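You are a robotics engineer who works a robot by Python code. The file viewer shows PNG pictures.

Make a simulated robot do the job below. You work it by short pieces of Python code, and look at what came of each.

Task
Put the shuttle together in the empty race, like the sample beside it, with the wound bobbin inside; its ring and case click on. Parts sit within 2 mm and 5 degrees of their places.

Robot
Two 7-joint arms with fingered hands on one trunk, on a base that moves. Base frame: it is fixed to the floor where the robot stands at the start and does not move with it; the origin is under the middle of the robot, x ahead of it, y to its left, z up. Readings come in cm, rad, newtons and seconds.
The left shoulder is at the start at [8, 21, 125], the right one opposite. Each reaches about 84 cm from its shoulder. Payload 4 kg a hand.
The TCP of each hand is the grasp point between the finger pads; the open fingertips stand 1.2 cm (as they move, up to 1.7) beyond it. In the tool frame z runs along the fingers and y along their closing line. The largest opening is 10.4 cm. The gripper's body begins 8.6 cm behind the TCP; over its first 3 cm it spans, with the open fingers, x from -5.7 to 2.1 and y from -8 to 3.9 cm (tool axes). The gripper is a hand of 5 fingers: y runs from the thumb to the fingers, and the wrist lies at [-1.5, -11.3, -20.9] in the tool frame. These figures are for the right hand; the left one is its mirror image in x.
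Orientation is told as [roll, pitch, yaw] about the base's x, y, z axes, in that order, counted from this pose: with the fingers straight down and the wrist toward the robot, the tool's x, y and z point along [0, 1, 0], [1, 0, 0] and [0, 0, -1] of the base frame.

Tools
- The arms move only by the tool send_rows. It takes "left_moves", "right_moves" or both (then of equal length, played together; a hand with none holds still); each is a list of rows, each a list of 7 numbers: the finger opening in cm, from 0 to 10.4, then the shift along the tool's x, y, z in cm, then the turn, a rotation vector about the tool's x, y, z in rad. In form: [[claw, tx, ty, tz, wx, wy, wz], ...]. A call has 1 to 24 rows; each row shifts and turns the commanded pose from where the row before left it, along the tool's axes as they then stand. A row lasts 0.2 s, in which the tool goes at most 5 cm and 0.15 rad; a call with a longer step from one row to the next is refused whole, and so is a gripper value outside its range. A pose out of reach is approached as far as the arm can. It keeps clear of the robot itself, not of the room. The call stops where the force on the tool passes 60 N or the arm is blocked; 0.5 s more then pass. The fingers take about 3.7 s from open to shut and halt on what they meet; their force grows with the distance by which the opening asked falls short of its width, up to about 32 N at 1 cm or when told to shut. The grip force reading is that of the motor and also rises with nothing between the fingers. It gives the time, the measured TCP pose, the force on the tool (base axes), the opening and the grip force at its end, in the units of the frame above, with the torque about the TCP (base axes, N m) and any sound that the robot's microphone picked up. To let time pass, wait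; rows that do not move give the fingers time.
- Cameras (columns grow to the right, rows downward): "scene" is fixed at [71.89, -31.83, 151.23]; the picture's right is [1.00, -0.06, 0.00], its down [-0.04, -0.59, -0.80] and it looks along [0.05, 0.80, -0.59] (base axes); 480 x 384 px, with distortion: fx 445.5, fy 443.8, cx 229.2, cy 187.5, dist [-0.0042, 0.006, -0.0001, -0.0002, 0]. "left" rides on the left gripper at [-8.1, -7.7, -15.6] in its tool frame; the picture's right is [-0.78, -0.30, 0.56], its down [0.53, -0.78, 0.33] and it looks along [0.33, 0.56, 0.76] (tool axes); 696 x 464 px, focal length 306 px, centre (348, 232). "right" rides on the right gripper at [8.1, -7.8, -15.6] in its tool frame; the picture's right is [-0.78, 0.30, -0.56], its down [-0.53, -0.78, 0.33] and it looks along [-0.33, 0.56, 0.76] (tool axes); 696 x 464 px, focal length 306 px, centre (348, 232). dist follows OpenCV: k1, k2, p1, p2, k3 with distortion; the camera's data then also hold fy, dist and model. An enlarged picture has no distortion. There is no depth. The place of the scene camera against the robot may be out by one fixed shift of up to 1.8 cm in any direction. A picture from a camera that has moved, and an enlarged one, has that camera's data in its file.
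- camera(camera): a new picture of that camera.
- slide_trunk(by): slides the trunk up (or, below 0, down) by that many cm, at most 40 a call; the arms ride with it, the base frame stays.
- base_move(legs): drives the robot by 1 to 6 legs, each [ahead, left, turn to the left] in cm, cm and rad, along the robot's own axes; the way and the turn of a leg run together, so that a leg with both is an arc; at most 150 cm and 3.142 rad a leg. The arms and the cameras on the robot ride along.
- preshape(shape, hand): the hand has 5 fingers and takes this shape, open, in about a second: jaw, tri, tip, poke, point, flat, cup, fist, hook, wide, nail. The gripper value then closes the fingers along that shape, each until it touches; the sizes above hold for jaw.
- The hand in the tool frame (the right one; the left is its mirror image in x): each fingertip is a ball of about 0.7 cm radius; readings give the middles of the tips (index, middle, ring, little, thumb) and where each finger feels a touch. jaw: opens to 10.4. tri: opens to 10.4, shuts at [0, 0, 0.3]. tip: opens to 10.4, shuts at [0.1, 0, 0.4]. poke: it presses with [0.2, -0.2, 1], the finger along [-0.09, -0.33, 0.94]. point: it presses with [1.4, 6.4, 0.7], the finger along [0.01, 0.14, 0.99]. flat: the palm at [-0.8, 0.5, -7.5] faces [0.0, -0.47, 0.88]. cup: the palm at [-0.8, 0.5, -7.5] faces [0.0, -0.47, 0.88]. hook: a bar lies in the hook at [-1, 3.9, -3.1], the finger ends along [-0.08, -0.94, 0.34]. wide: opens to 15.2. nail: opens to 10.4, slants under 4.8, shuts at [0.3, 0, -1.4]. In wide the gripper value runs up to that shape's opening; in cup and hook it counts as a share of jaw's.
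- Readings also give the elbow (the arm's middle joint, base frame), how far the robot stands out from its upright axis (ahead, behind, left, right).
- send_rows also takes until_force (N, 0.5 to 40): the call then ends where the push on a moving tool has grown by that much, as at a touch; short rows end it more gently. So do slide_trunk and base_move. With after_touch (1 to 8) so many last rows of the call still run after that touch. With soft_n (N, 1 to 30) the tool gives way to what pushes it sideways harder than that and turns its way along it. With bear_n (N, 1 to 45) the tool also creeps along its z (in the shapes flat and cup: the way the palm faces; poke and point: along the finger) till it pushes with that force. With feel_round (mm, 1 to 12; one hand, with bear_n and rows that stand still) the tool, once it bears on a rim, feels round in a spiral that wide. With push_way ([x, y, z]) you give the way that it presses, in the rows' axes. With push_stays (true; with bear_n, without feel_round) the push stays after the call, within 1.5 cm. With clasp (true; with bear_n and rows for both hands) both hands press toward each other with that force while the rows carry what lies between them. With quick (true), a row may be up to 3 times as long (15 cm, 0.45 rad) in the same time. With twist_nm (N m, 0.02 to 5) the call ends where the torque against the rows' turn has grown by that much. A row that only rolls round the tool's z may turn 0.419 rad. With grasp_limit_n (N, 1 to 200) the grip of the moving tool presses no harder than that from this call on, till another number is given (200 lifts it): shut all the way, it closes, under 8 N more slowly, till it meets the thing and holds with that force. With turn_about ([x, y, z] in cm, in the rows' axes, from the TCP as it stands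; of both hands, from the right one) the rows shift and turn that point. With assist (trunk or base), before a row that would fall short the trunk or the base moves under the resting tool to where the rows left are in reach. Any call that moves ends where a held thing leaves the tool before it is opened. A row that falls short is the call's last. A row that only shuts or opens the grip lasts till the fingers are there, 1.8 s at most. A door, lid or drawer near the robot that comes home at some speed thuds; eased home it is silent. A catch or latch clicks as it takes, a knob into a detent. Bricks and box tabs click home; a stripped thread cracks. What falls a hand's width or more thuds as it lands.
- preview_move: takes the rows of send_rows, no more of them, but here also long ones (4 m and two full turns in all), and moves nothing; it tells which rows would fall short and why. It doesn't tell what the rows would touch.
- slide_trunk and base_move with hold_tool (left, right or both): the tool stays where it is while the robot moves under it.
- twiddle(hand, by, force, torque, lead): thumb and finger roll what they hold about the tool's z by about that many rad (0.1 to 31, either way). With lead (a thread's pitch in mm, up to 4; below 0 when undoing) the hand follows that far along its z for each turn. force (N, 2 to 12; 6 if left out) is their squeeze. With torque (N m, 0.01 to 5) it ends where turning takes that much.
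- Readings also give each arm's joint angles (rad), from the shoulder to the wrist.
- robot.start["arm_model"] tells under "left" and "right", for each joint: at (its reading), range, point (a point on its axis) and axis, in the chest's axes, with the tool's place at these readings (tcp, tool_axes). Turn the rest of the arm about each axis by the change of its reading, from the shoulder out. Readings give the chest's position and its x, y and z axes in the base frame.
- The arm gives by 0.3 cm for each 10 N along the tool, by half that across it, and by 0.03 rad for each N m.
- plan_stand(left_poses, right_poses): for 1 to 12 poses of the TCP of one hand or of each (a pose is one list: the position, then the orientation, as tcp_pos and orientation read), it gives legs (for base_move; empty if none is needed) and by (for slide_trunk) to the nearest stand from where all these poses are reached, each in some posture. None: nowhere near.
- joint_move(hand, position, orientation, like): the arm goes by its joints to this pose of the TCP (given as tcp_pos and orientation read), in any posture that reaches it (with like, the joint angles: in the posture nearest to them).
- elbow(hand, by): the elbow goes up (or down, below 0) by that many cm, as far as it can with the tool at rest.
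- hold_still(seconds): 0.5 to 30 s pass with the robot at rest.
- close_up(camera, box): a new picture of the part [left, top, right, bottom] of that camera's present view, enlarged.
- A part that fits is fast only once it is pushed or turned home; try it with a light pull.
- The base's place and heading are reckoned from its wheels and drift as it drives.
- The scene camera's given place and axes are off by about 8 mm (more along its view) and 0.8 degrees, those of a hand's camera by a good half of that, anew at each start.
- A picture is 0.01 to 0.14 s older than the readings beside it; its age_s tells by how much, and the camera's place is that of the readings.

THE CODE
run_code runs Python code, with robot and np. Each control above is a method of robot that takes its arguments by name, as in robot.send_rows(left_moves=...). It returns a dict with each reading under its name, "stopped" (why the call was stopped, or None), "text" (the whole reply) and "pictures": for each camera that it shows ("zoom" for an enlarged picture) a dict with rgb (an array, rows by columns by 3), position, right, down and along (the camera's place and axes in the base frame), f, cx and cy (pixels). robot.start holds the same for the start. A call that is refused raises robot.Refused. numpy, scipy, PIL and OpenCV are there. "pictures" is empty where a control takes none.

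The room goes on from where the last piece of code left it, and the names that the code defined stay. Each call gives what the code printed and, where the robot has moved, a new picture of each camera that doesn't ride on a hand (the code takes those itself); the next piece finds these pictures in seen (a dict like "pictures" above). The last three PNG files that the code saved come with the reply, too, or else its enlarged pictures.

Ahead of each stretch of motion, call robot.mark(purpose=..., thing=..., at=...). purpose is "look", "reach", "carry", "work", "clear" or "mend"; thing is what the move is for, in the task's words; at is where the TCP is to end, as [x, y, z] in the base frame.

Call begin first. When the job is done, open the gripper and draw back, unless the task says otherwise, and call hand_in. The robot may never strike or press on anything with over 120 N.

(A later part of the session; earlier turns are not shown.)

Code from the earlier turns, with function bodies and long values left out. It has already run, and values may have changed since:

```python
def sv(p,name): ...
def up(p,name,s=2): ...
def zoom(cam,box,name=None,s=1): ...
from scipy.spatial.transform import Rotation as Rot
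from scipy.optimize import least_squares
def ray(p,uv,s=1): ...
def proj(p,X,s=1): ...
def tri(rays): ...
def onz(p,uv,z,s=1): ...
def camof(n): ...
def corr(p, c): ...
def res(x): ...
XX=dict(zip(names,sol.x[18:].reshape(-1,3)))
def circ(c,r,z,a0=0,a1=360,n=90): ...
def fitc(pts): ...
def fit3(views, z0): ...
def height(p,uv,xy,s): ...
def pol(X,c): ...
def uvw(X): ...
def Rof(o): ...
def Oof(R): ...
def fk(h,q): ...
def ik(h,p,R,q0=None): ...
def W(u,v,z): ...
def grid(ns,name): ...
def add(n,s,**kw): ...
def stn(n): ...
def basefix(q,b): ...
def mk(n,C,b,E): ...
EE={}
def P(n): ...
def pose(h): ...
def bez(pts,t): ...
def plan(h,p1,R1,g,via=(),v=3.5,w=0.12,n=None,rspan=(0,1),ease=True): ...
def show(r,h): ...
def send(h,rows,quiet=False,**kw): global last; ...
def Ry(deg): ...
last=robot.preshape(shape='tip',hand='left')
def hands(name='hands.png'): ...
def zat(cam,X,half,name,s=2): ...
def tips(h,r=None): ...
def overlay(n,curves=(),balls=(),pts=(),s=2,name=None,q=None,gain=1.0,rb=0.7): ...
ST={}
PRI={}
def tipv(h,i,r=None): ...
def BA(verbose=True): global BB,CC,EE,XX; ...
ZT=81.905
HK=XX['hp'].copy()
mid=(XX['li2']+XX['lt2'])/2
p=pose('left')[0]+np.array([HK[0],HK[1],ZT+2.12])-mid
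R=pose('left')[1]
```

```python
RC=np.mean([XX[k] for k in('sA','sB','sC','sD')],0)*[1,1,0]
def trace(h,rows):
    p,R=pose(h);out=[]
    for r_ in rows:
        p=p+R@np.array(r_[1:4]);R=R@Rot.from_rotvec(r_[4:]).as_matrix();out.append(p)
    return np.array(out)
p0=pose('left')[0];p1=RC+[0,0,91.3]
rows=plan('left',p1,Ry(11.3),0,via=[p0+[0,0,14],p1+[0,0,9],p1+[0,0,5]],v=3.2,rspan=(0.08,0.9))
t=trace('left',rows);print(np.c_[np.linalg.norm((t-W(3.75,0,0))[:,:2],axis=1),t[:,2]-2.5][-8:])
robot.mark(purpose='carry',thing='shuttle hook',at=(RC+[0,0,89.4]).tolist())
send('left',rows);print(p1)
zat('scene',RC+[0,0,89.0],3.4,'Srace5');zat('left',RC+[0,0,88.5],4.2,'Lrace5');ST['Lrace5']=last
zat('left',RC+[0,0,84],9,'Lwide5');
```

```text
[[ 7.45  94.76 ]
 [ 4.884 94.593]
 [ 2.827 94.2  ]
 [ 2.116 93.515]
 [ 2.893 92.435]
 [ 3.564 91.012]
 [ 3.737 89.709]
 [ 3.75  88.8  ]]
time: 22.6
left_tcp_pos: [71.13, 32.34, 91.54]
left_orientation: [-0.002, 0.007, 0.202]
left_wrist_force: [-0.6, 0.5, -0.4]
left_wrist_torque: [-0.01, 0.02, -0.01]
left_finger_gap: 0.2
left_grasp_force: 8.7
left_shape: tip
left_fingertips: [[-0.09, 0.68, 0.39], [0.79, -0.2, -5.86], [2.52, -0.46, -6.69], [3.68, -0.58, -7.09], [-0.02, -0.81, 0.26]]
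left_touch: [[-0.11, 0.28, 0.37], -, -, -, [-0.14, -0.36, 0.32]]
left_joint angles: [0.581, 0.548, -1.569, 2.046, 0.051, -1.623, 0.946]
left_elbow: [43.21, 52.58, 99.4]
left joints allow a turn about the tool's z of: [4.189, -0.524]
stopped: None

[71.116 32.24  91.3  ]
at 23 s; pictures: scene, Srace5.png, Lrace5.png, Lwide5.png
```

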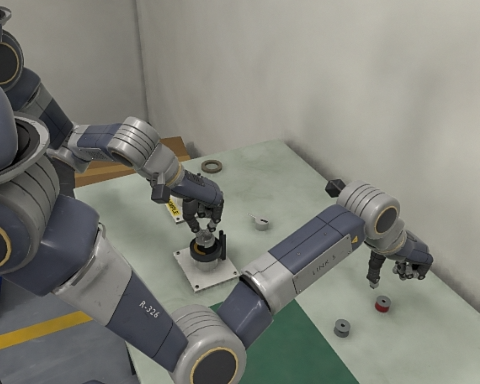

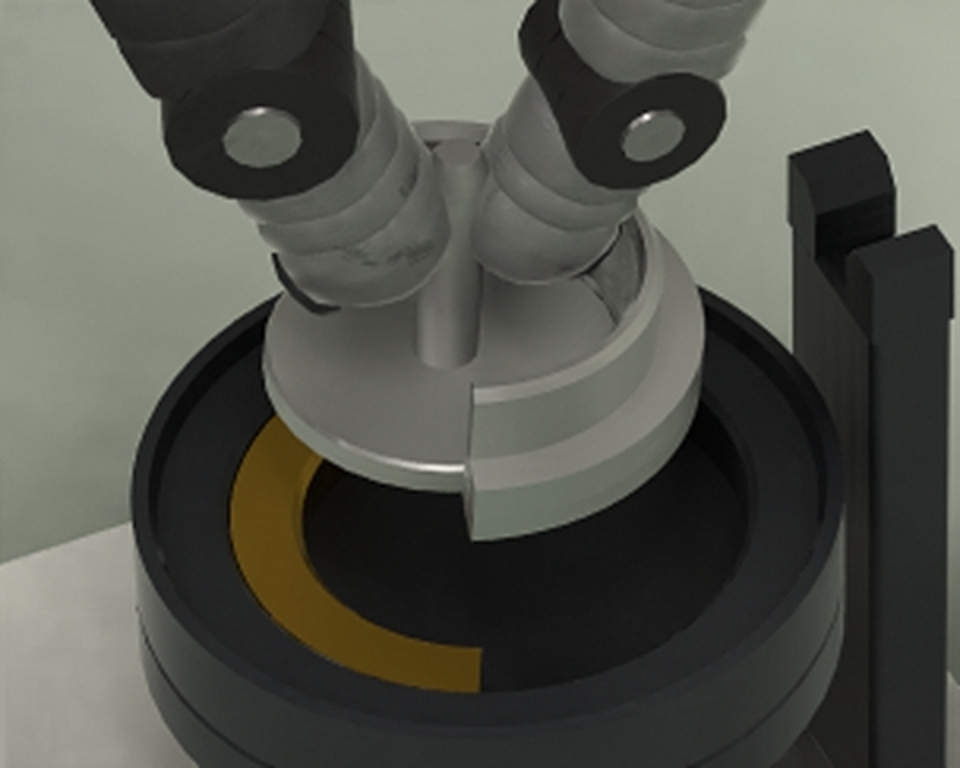

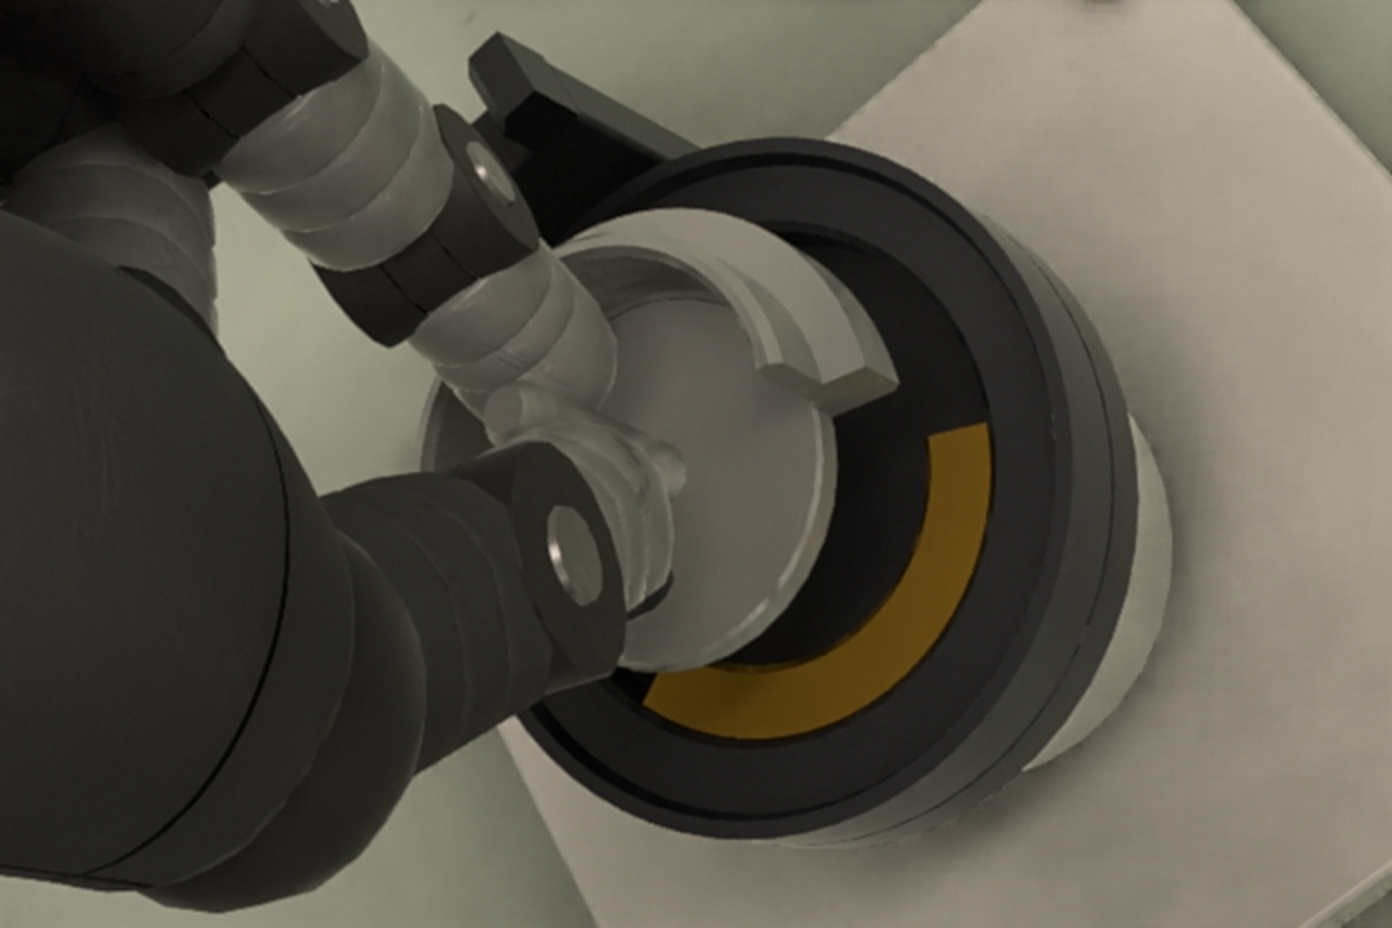

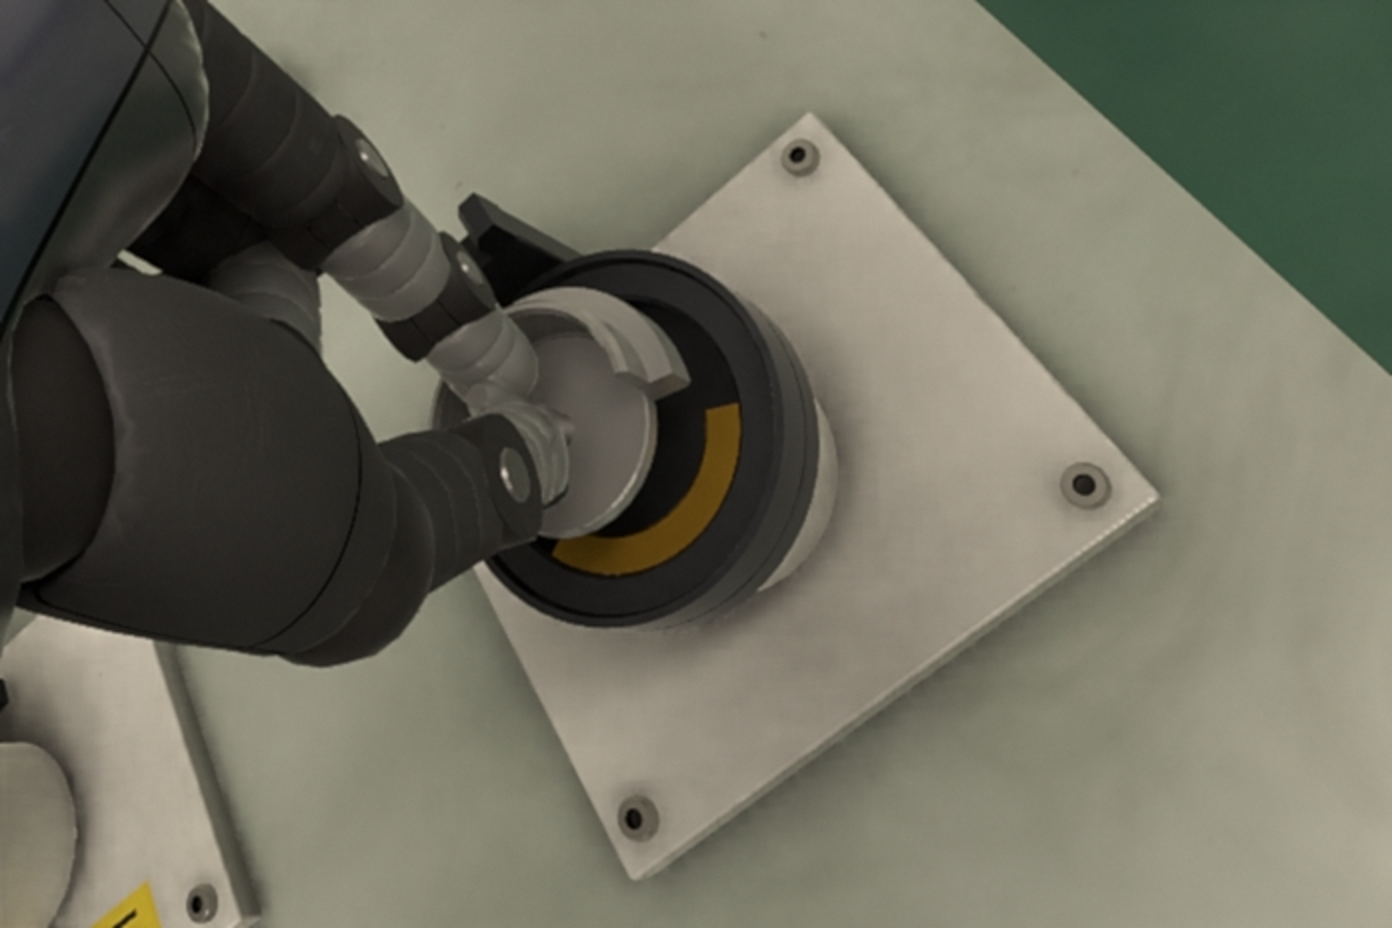

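```python
add('Lwide5',2,sC=(797,155),sB=(1084,485),sA=(633,818),tB=(197,904),sp3=(763,35))
add('Lrace5',2,d2o=(987,423),d2i=(929,436),d1o=(643,706))
BA(False);print(EE[stn('Lrace5')])
RC=np.mean([XX[k] for k in('sA','sB','sC','sD')],0)*[1,1,0];ZT=XX['sp3'][2];print(RC,ZT,[ (pol(XX[k],RC),XX[k][2].round(2)) for k in('d1o','d1i','d2i','d2o')])
print('rim outer',fit3([(P('Srace5'),2,[(131,505),(160,395),(220,328),(750,320),(810,390)]),(P('Lrace5'),2,[(780,137),(650,171),(900,163),(740,838),(600,797),(1071,450)]),(P('Rrace1'),2,[(853,660),(800,500),(810,850),(241,830)])],87.8))
print('ledge outer',fit3([(P('Srace5'),2,[(157,520),(185,420),(240,355),(750,358),(805,440)]),(P('Lrace5'),2,[(790,165),(680,185),(900,193),(980,270)]),(P('Rrace1'),2,[(829,660),(790,520),(790,840)]),(P('Rrace'),2,[(600,139),(500,163),(800,193),(900,275)])],87.6))
print('pocket top',fit3([(P('Srace5'),2,[(758,510),(730,420),(700,615),(560,686)]),(P('Lrace5'),2,[(800,222),(880,246),(950,311),(988,400)]),(P('Rrace1'),2,[(781,670),(740,540),(620,485),(740,810),(400,590)]),(P('Rrace'),2,[(640,172),(520,250),(901,360),(800,225)])],87.6))
# hook model from its pictures on the table
print('flange top',fit3([(P('Lhook3'),2,[(830,177),(720,202),(920,196),(1000,260),(1050,330)]),(P('Shook3'),2,[(738,550),(715,600),(680,632),(720,492)]),(P('Lhook1'),2,[(407,530),(440,630),(520,695),(600,719)])],82.5),XX['hp'])
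print('disc bot',fit3([(P('Lhook3'),2,[(1037,500),(1010,630),(940,715),(850,756)]),(P('Shook3'),2,[(295,585),(340,648),(420,680),(500,688),(580,677)]),(P('Rhook1'),2,[(420,600),(520,695),(650,760),(780,777),(900,742)])],82))
print('flange bot',fit3([(P('Lhook3'),2,[(1110,388),(1075,320),(1020,258)]),(P('Shook3'),2,[(680,683),(715,645),(732,605)]),(P('Lhook1'),2,[(480,710),(560,752),(640,763)])],82))
def cdist(q,C,uv,s):
    A=proj(q,C,s);a=A[:-1];b=A[1:]-a;out=[]
    for x in np.array(uv,float):
        t=np.clip(((x-a)*b).sum(1)/(b*b).sum(1),0,1);dd=x-(a+t[:,None]*b);i=np.argmin((dd*dd).sum(1))
        out.append((dd[i,0]*b[i,1]-dd[i,1]*b[i,0])/np.linalg.norm(b[i]))
    return np.array(out)
def fitpose(items,p0,yaw0,fixyaw=False,tiltsig=0.2):
    def T(x): return Rot.from_rotvec([x[3],x[4],0]).as_matrix()@Rot.from_euler('z',x[5]).as_matrix()
    Q={n:P(n) for n,_,_ in items}
    def f(x,sep=False):
        R=T(x);r=[]
        for n,M,uv in items:
            q=Q[n];M=np.array(M,float);Wd=M@R.T+x[:3];k=np.linalg.norm(x[:3]-q['position'])/q['f']/2
            r.append(k*((proj(q,Wd,2)-uv) if M.ndim==1 else cdist(q,Wd,uv,2)))
        if sep: return r
        return np.r_[np.concatenate(r)/0.02,x[3:5]/tiltsig,(x[5]-np.radians(yaw0))*(100 if fixyaw else 0.1)]
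    s=least_squares(f,np.r_[p0,0,0,np.radians(yaw0)],loss='soft_l1')
    sd=np.sqrt(np.diag(np.linalg.inv(s.jac.T@s.jac)))
    print('pos',s.x[:3],'+-',sd[:3],'tilt/yaw deg',np.degrees(s.x[3:]),'+-',np.degrees(sd[3:]));print([a.round(2).tolist() for a in f(s.x,True)])
    return s.x[:3],T(s.x)
def pp(r,a,z): return [r*np.cos(np.radians(a)),r*np.sin(np.radians(a)),z]
O=(0,0)
```

```text
cost 40.95673553361033 {'left': array([-0.05 , -0.093, -0.483, -0.004,  0.   , -0.002]), 'right': array([ 0.209, -0.03 , -0.202, -0.002,  0.004, -0.001]), 'scene': array([-1.381,  1.556, -1.165,  0.002,  0.017,  0.   ])} [-0.22  -0.175 -0.014]
[-0.01   0.037  0.055  0.     0.001  0.001]
[71.126 32.223  0.   ] 81.89949845976913 [((np.float64(2.327), np.float64(137.7)), np.float64(87.5)), ((np.float64(1.746), np.float64(137.9)), np.float64(87.5)), ((np.float64(1.778), np.float64(-93.8)), np.float64(87.5)), ((np.float64(2.348), np.float64(-93.9)), np.float64(87.5))]
rim outer (array([71.081, 32.139, 87.945,  3.176]), np.float64(0.016))
ledge outer (array([71.105, 32.185, 87.733,  2.956]), np.float64(0.033))
pocket top (array([71.127, 32.231, 87.583,  2.429]), np.float64(0.024))
flange top (array([93.28 , 65.048, 82.559,  2.264]), np.float64(0.018)) [93.276 65.043 84.437]
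disc bot (array([93.267, 65.049, 81.92 ,  1.609]), np.float64(0.011))
flange bot (array([93.27 , 65.065, 81.966,  2.287]), np.float64(0.011))
at 23 s; pictures: none, as the robot has not moved
```

```python
EA=107.9
M_ft=circ(O,2.275,0.65,-EA,EA);M_fb=circ(O,2.285,0.06,-EA,EA);M_db=circ(O,1.61,0.02,90,270)
items=[('Lrace5',[0,0,2.535],(503,409)),('Lrace5',pp(2.285,-EA,0.65),(864,367)),('Lrace5',pp(1.885,-EA,0.65),(823,383)),
('Lrace5',M_ft,[(600,224),(680,208),(750,223),(800,262),(840,319)]),('Lrace5',M_fb,[(895,368),(868,315),(830,272)]),('Lrace5',M_db,[(837,470),(815,568),(750,643),(680,669)]),
('Srace5',[0,0,2.535],(459,154)),('Srace5',pp(2.285,-EA,0.65),(475,490)),('Srace5',pp(1.885,-EA,0.65),(474,459)),
('Srace5',M_ft,[(550,481),(620,452),(704,325),(690,272)]),('Srace5',M_fb,[(480,540),(560,529),(640,488),(690,422)]),('Srace5',M_db,[(265,385),(300,445),(370,481),(440,492)])]
hp_,hR=fitpose(items,RC+[0,0,89],22)
print(hp_-RC,hR[:,2])
for n in('Lrace5','Srace5'): overlay(n,curves=[M@hR.T+hp_ for M in(M_ft,M_fb,M_db)]+[circ(RC,2.43,87.58),circ(RC,3.18,87.88)],gain=1.5)
```

```text
pos [70.76  32.141 89.273] +- [0.011 0.014 0.025] tilt/yaw deg [-1.856  4.275 22.239] +- [0.595 0.38  0.4  ]
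[[0.0, 0.01], [0.0, -0.02], [-0.01, 0.0], [-0.01, -0.01, -0.01, 0.03, 0.05], [-0.01, -0.0, 0.0], [0.0, -0.03, -0.01, 0.02], [-0.0, -0.0], [0.0, 0.01], [-0.03, 0.01], [-0.01, -0.0, 0.0, -0.0], [0.01, -0.02, 0.0, 0.03], [0.0, -0.02, -0.0, 0.01]]
[-0.366 -0.082 89.273] [0.075 0.032 0.997]
at 23 s; pictures: Lrace5_o.png, Srace5_o.png
```

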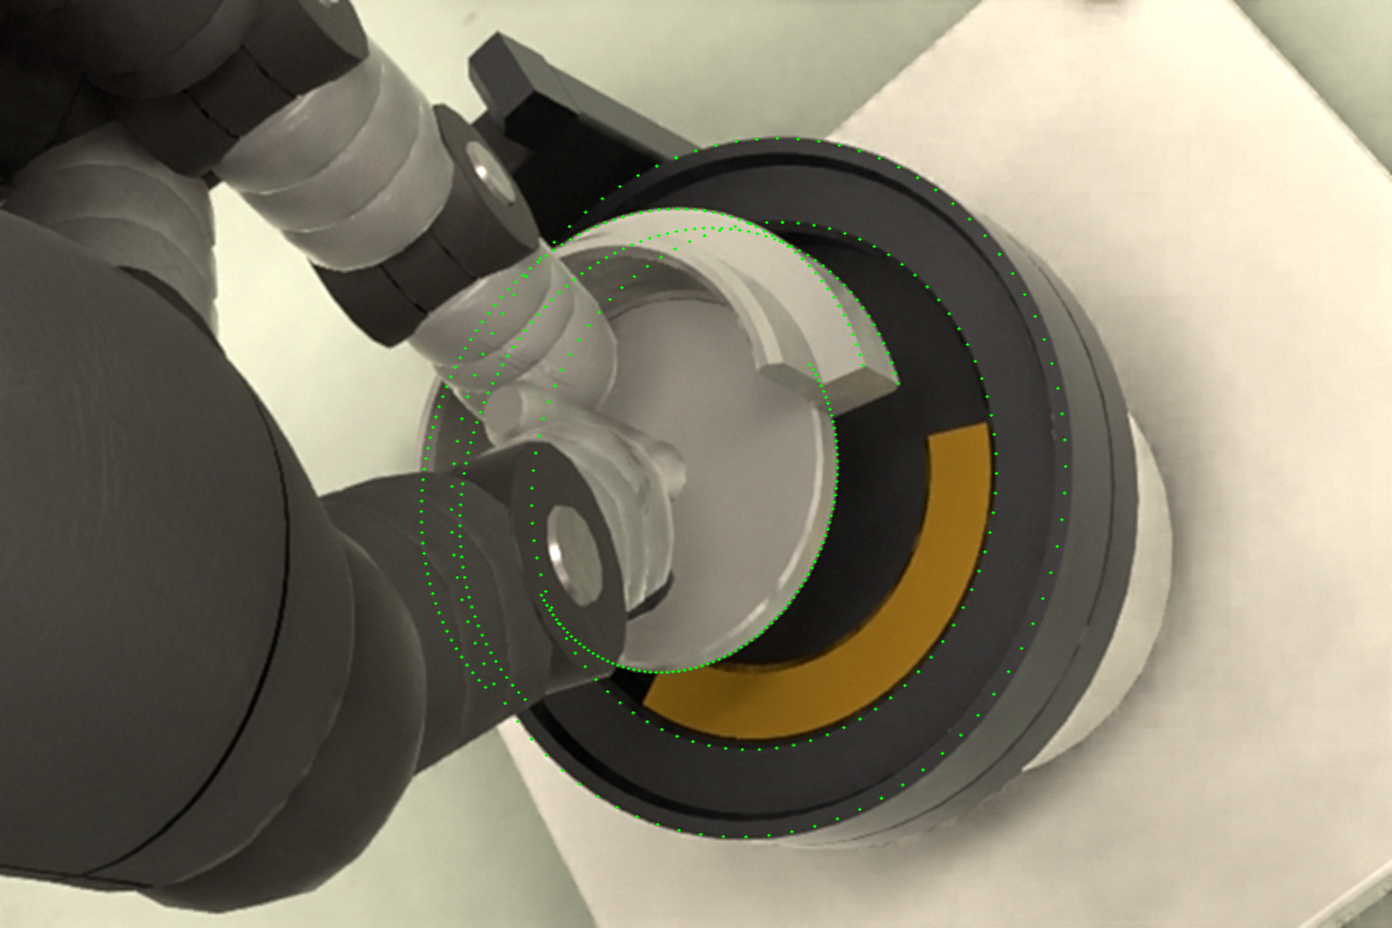

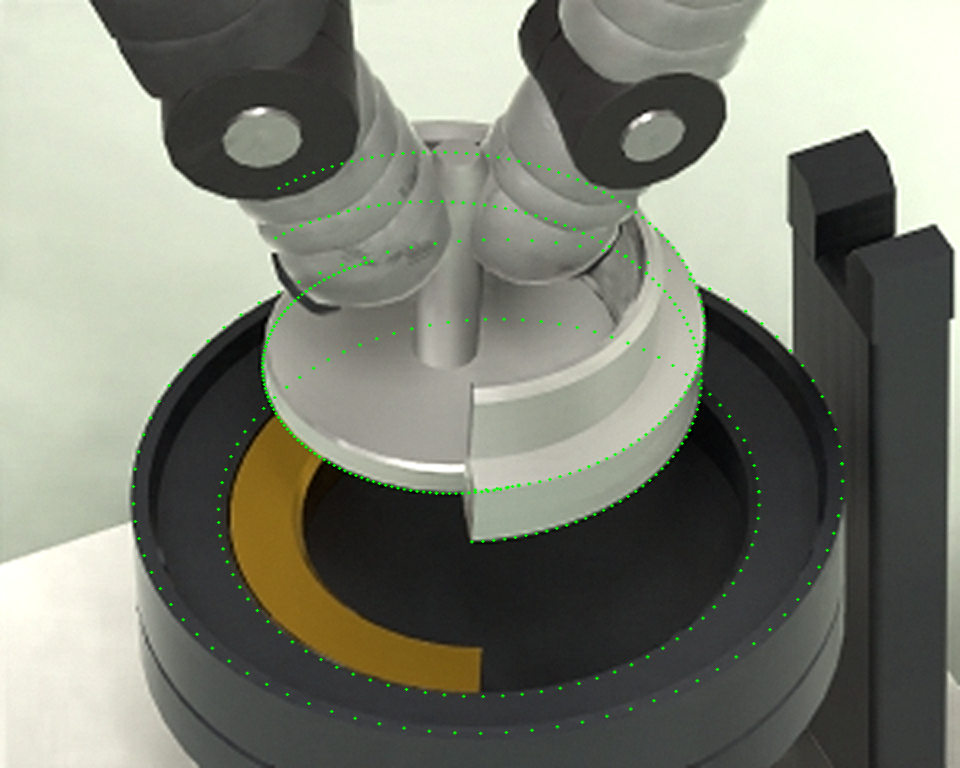

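```python
def objmove(h,po,Ro,pt,Rt):
    p,R=pose(h);D=Rt@Ro.T;return pt+D@(p-po),D@R
Rz=lambda a:Rot.from_euler('z',a,degrees=True).as_matrix()
tgt=RC+[0,0,87.8]
p,R=objmove('left',hp_,hR,tgt,Rz(21.9))
send('left',plan('left',p,R,0,v=0.5,w=0.03),until_force=3);print(p,Oof(R))
zat('scene',RC+[0,0,88.3],3.0,'Srace6');zat('left',RC+[0,0,88],3.8,'Lrace6');ST['Lrace6']=last
zat('left',RC+[0,0,84],9,'Lwide6');
for n in('Lrace6','Srace6'): overlay(n,curves=[M[::3]@Rz(21.9).T+tgt for M in(M_ft,M_db)],pts=[XX[k] for k in('d1o','d2o','d2i')]+[tgt+[0,0,2.535]],gain=1.5)
```

```text
time: 23.9
left_tcp_pos: [71.35, 32.35, 90.08]
left_orientation: [0.012, -0.074, 0.193]
left_wrist_force: [0.9, 0.0, -1.1]
left_wrist_torque: [-0.04, 0.01, -0.01]
left_finger_gap: 0.2
left_grasp_force: 8.6
left_shape: tip
left_fingertips: [[-0.09, 0.68, 0.39], [0.79, -0.2, -5.86], [2.52, -0.46, -6.69], [3.68, -0.58, -7.09], [-0.1, -0.78, 0.32]]
left_touch: [[-0.12, 0.3, 0.42], -, -, -, [-0.13, -0.33, 0.29]]
left_joint angles: [0.698, 0.531, -1.749, 2.037, -0.077, -1.515, 0.991]
left_elbow: [41.38, 53.67, 99.14]
left joints allow a turn about the tool's z of: [4.363, -0.698]
stopped: None

[71.326 32.347 90.093] [ 0.015 -0.073  0.196]
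at 24 s; pictures: scene, Lwide6.png, Lrace6_o.png, Srace6_o.png
```

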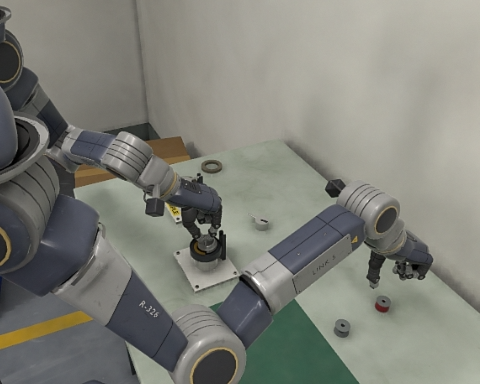

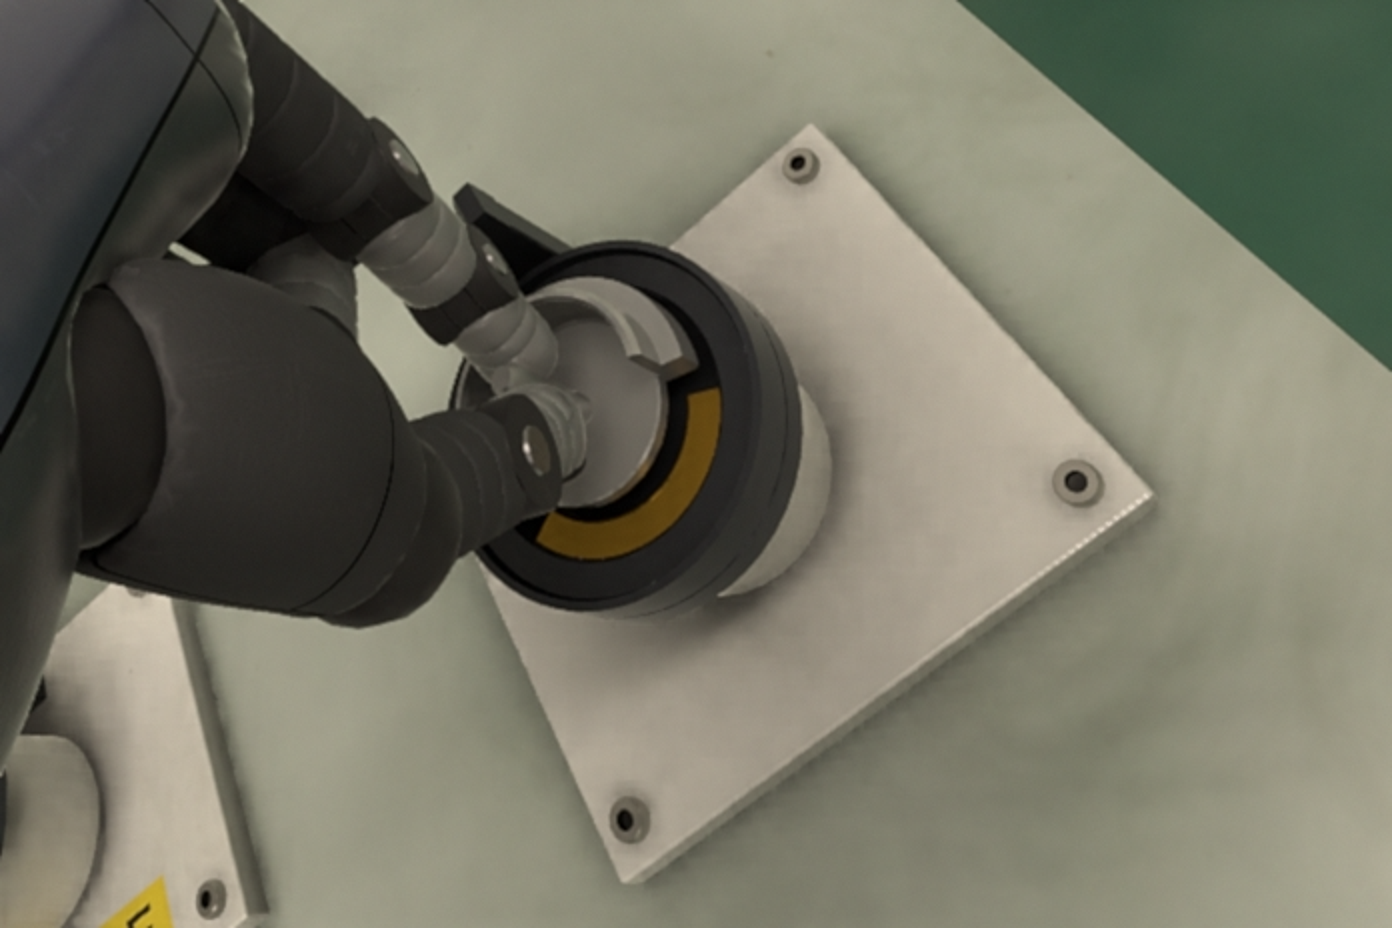

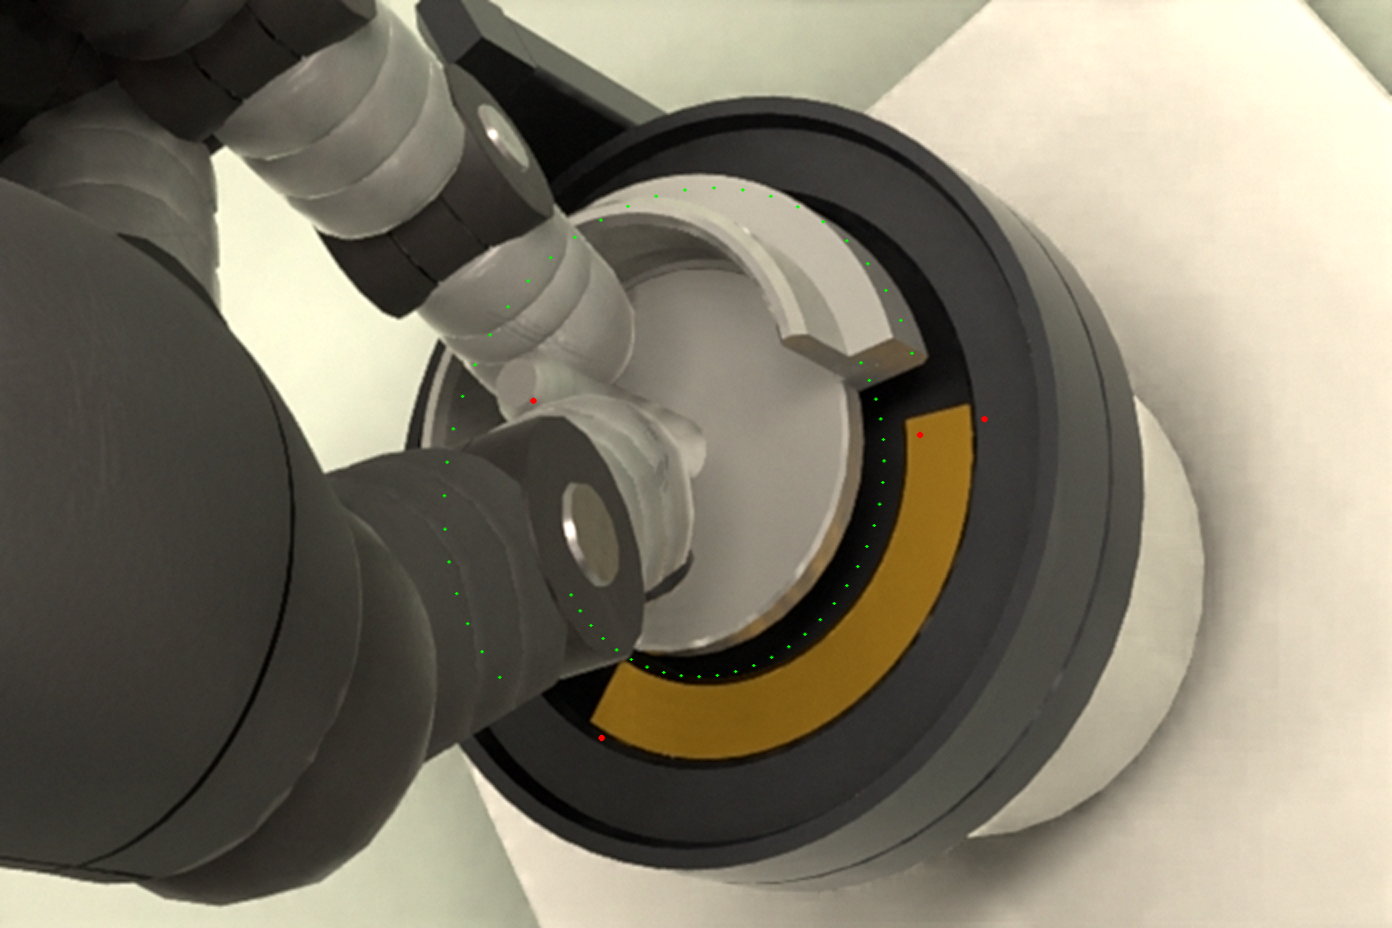

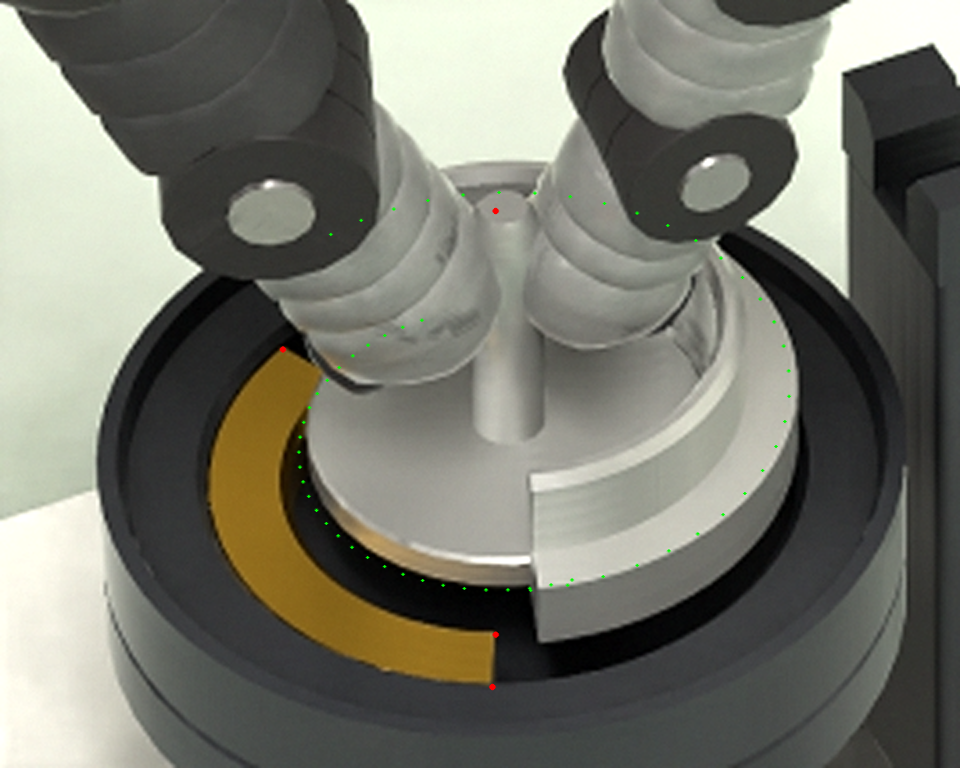

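```python
def wrows(h,steps,g):
    R=pose(h)[1];return [[float(g),*map(float,R.T@np.array(s_,float)),0,0,0] for s_ in steps]
z0=pose('left')[0][2]
send('left',wrows('left',[[-0.06,-0.02,-0.1]]+[[0,0,-0.13]]*8,0),until_force=3)
print(z0-pose('left')[0][2])
tgt=RC+[0,0,86.93]
zat('scene',RC+[0,0,88.3],3.0,'Srace7');zat('left',RC+[0,0,88],3.8,'Lrace7')
for n in('Lrace7','Srace7'): overlay(n,curves=[M[::3]@Rz(21.9).T+tgt for M in(M_ft,)],pts=[XX[k] for k in('d1o','d2o','d2i')]+[tgt+[0,0,2.535]],gain=1.5,name=n+'.png')
print(XX['spin'])
```

```text
time: 26.2
left_tcp_pos: [71.23, 32.35, 89.15]
left_orientation: [0.012, -0.074, 0.193]
left_wrist_force: [0.8, 0.5, 0.7]
left_wrist_torque: [-0.04, 0.03, -0.02]
left_finger_gap: 0.23
left_grasp_force: 9.2
left_shape: tip
left_fingertips: [[-0.09, 0.68, 0.39], [0.79, -0.2, -5.86], [2.52, -0.46, -6.69], [3.68, -0.58, -7.09], [-0.1, -0.76, 0.22]]
left_touch: [[-0.15, 0.26, 0.36], -, -, -, [-0.09, -0.38, 0.25]]
left_joint angles: [0.728, 0.522, -1.789, 2.023, -0.094, -1.489, 1.004]
left_elbow: [40.72, 53.5, 99.04]
left joints allow a turn about the tool's z of: [4.363, -0.873]
stopped in row 9 (left hand): the force on the tool changed by as much as was asked; the commanded pose now lies on the row's line, as far along as the tool got
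stopped: stopped in row 9 (left hand): the force on the tool changed by as much as was asked; the commanded pose now lies on the row's line, as far along as the tool got

0.9299999999999926
[67.011 53.2   89.486]
at 26 s; pictures: scene, Lrace7.png, Srace7.png
```

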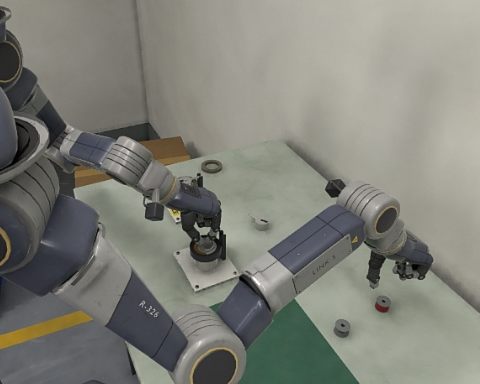

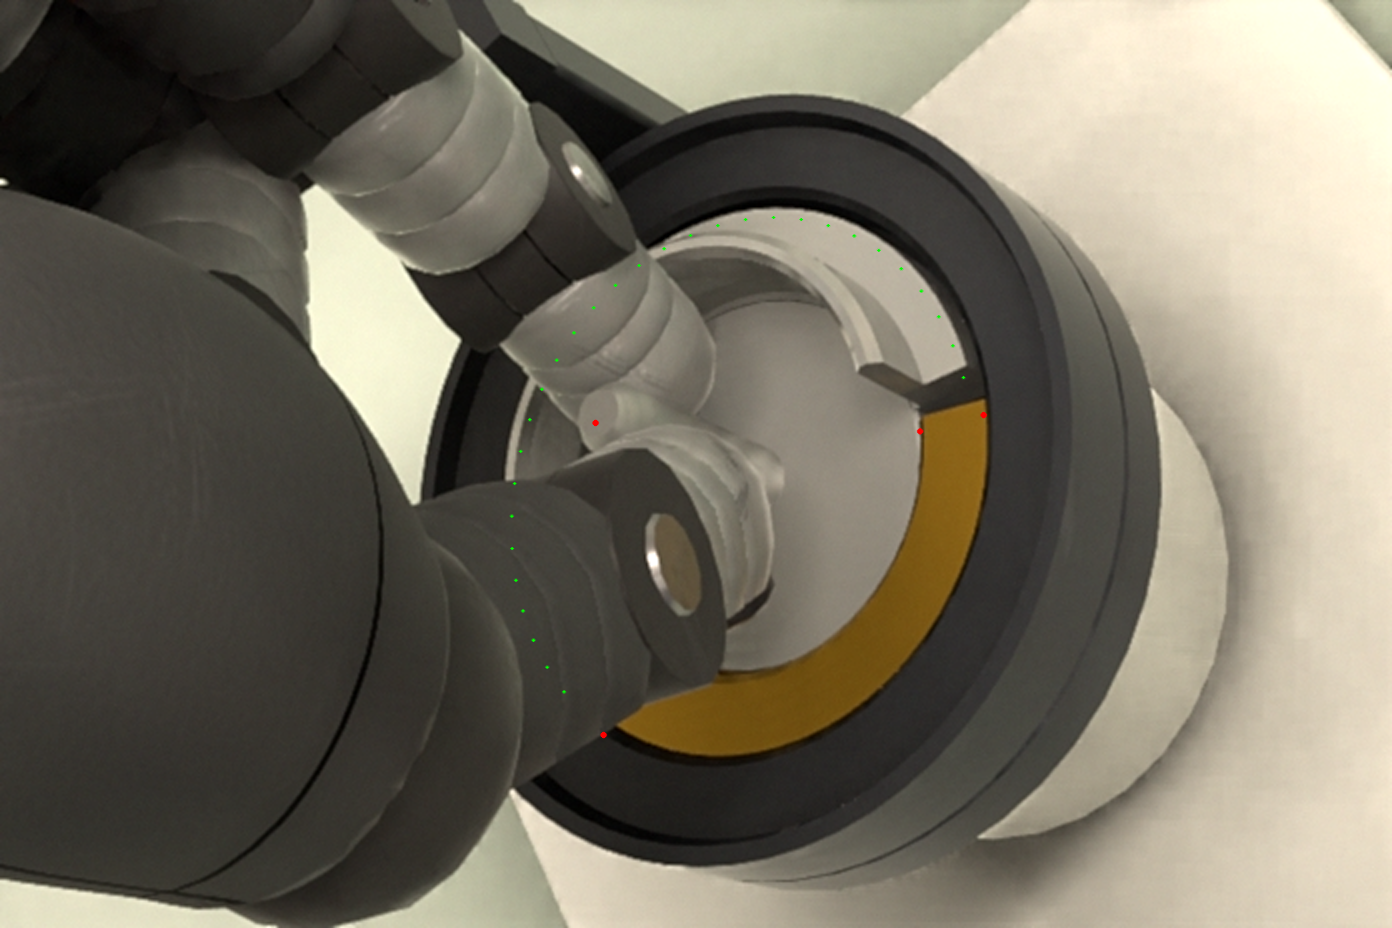

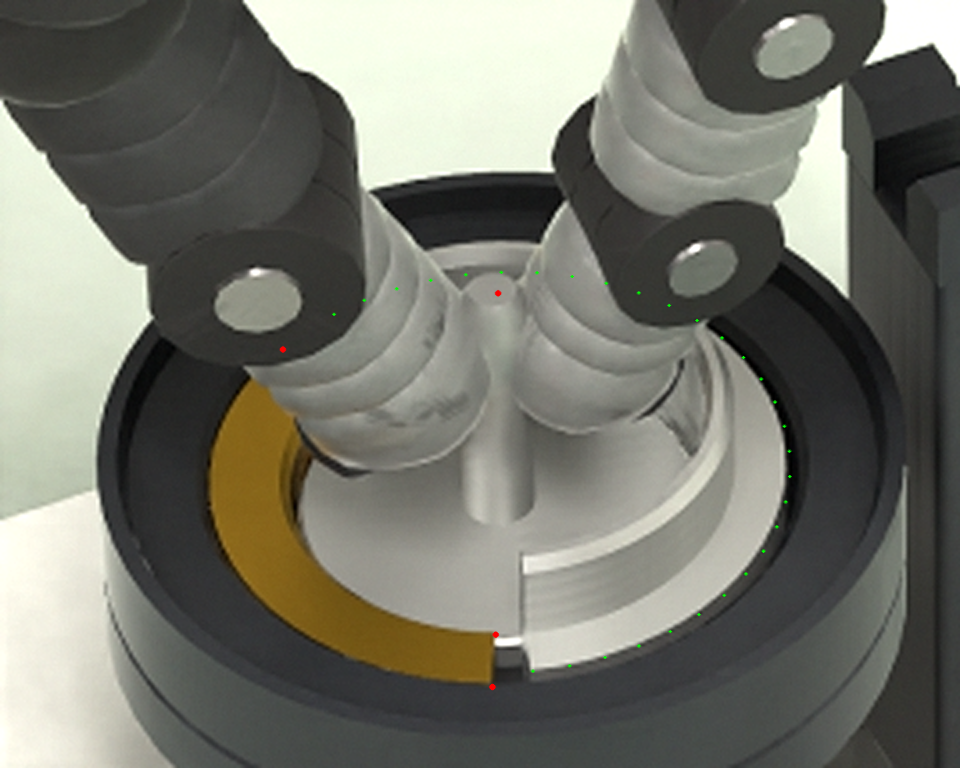

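```python
g=lambda pts:[(u-696,v-464) for u,v in pts]
ro=fit3([(P('ring'),2,[(219,345),(470,205),(722,340),(470,482)]),(P('Lring'),1,[(100,270),(130,152),(130,370),(205,403),(330,320),(385,170)]),(P('Lring1'),1,g([(853,700),(1055,520),(1226,675),(1030,852)]))],82.8)
ri=fit3([(P('ring'),2,[(302,340),(470,248),(639,340),(470,436)]),(P('Lring'),1,[(145,250),(215,343),(339,190),(300,292),(180,152)]),(P('Lring1'),1,g([(911,695),(1045,573),(1162,680),(1030,799)]))],82.8)
print(ro,ri);RG=(ro[0][:3]+ri[0][:3])/2
p0=pose('left')[0]
robot.mark(purpose='clear',thing='shuttle hook',at=(p0+[0,0,2.6]).tolist())
send('left',wrows('left',[[0,0,0],[0,0,0.3],[0,0,0.8]],1.0)+wrows('left',[[0,0,1.5]],1.6),quiet=True)
p0=pose('left')[0];p1=np.array([RG[0],RG[1],87.5])
robot.mark(purpose='reach',thing='ring',at=[RG[0],RG[1],83.1])
rows=plan('left',p1,Ry(-5),7.5,via=[p0+[0,0,9],p1+[0,0,16]],v=3.5,rspan=(0.1,0.9))
t=trace('left',rows);print(np.c_[np.linalg.norm((t-XX['spin'])[:,:2],axis=1),t[:,2]].T)
print(robot.preview_move(left_moves=rows)['text'])
```

```text
(array([73.92 , 69.266, 82.835,  2.899]), np.float64(0.025)) (array([73.896, 69.262, 82.823,  1.962]), np.float64(0.012))
[[21.11  20.372 18.931 16.927 14.53  11.901  9.249  6.942  5.734  6.368  8.346 10.763 13.102 15.051 16.41  17.149 17.43  17.482]
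 [92.794 94.147 95.489 96.652 97.596 98.309 98.783 99.004 98.955 98.614 97.952 96.943 95.567 93.851 91.934 90.074 88.54  87.5  ]]
every row is in reach
left fingertips at the last pose, as now bent (base frame): [[75.5, 69.1, 87.2], [73.6, 70.0, 92.4], [73.5, 71.7, 93.2], [73.5, 72.8, 93.8], [72.5, 69.3, 87.3]]
at 28 s; pictures: scene
```

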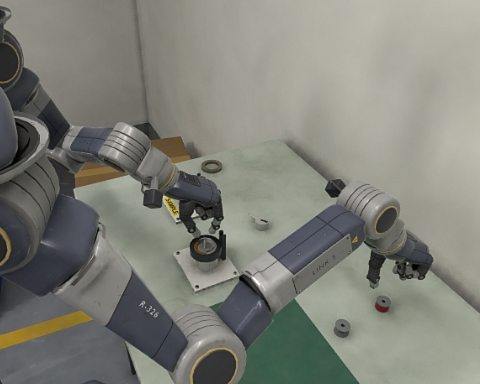

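```python
rows=plan('left',p1,Ry(-5),10.4,via=[p0+[0,0,9],p1+[0,0,16]],v=3.5,rspan=(0.1,0.9))
send('left',rows,quiet=True)
last=robot.preshape(shape='tri',hand='left');show(last,'left')
BOB=XX['bw'].copy()
# where the fingertips truly are against the readings
offR=np.mean([XX[k]-PRI[k] for k in('ri2','rm2','rt2','rt2')],0);print(offR,BOB)
R=Ry(22);p=np.array([BOB[0],BOB[1],BOB[2]-0.5+0.4])-offR-R@np.array([-0.03,-0.2,0])
robot.mark(purpose='reach',thing='wound bobbin',at=p.tolist())
send('right',plan('right',p,R,3.5,v=1.4),until_force=4,grasp_limit_n=8);print(p)
zat('scene',BOB,3.4,'Sbob8');zat('right',BOB,3.8,'Rbob8');ST['Rbob8']=last
zat('scene',RC+[0,0,88.3],3.0,'Srace8')
for n in('Sbob8','Rbob8'): overlay(n,balls=[tipv('right',i) for i in(0,1,4)],pts=[BOB],gain=1.3,name=n+'.png')
```

```text
time: 34.1
left_tcp_pos: [73.83, 69.16, 87.74]
left_orientation: [-0.001, 0.0, -0.088]
left_wrist_force: [0.6, -0.2, 0.9]
left_wrist_torque: [-0.02, -0.03, 0.0]
left_finger_gap: 9.4
left_grasp_force: 0.1
left_shape: tri
left_fingertips: [[-0.77, 5.5, 0.33], [1.04, 5.26, 0.37], [2.43, -0.69, -5.57], [3.59, -0.78, -6.2], [0.01, -5.89, 0.23]]
left_joint angles: [1.159, 0.836, -1.185, 1.312, 1.091, -1.105, -0.565]
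left_elbow: [34.63, 60.67, 104.45]
stopped: None

[0.016 0.058 0.014] [104.378  19.222  83.69 ]
time: 37.5
right_tcp_pos: [104.74, 19.32, 83.69]
right_orientation: [0.002, -0.001, 0.385]
right_wrist_force: [0.6, -1.1, -0.6]
right_wrist_torque: [-0.03, -0.01, 0.02]
right_finger_gap: 3.67
right_grasp_force: 0.1
right_shape: tri
right_fingertips: [[0.9, 2.49, 0.39], [-0.96, 2.48, 0.38], [-2.49, -0.66, -5.57], [-3.65, -0.79, -6.25], [-0.05, -2.58, 0.31]]
right_joint angles: [0.354, 0.661, -0.525, 1.065, 0.251, -1.005, 0.108]
right_elbow: [68.3, -0.71, 100.23]
right joints allow a turn about the tool's z of: [1.571, -1.222]
stopped: None

[104.536  19.266  83.576]
at 42 s; pictures: scene, Srace8.png, Sbob8.png, Rbob8.png
```

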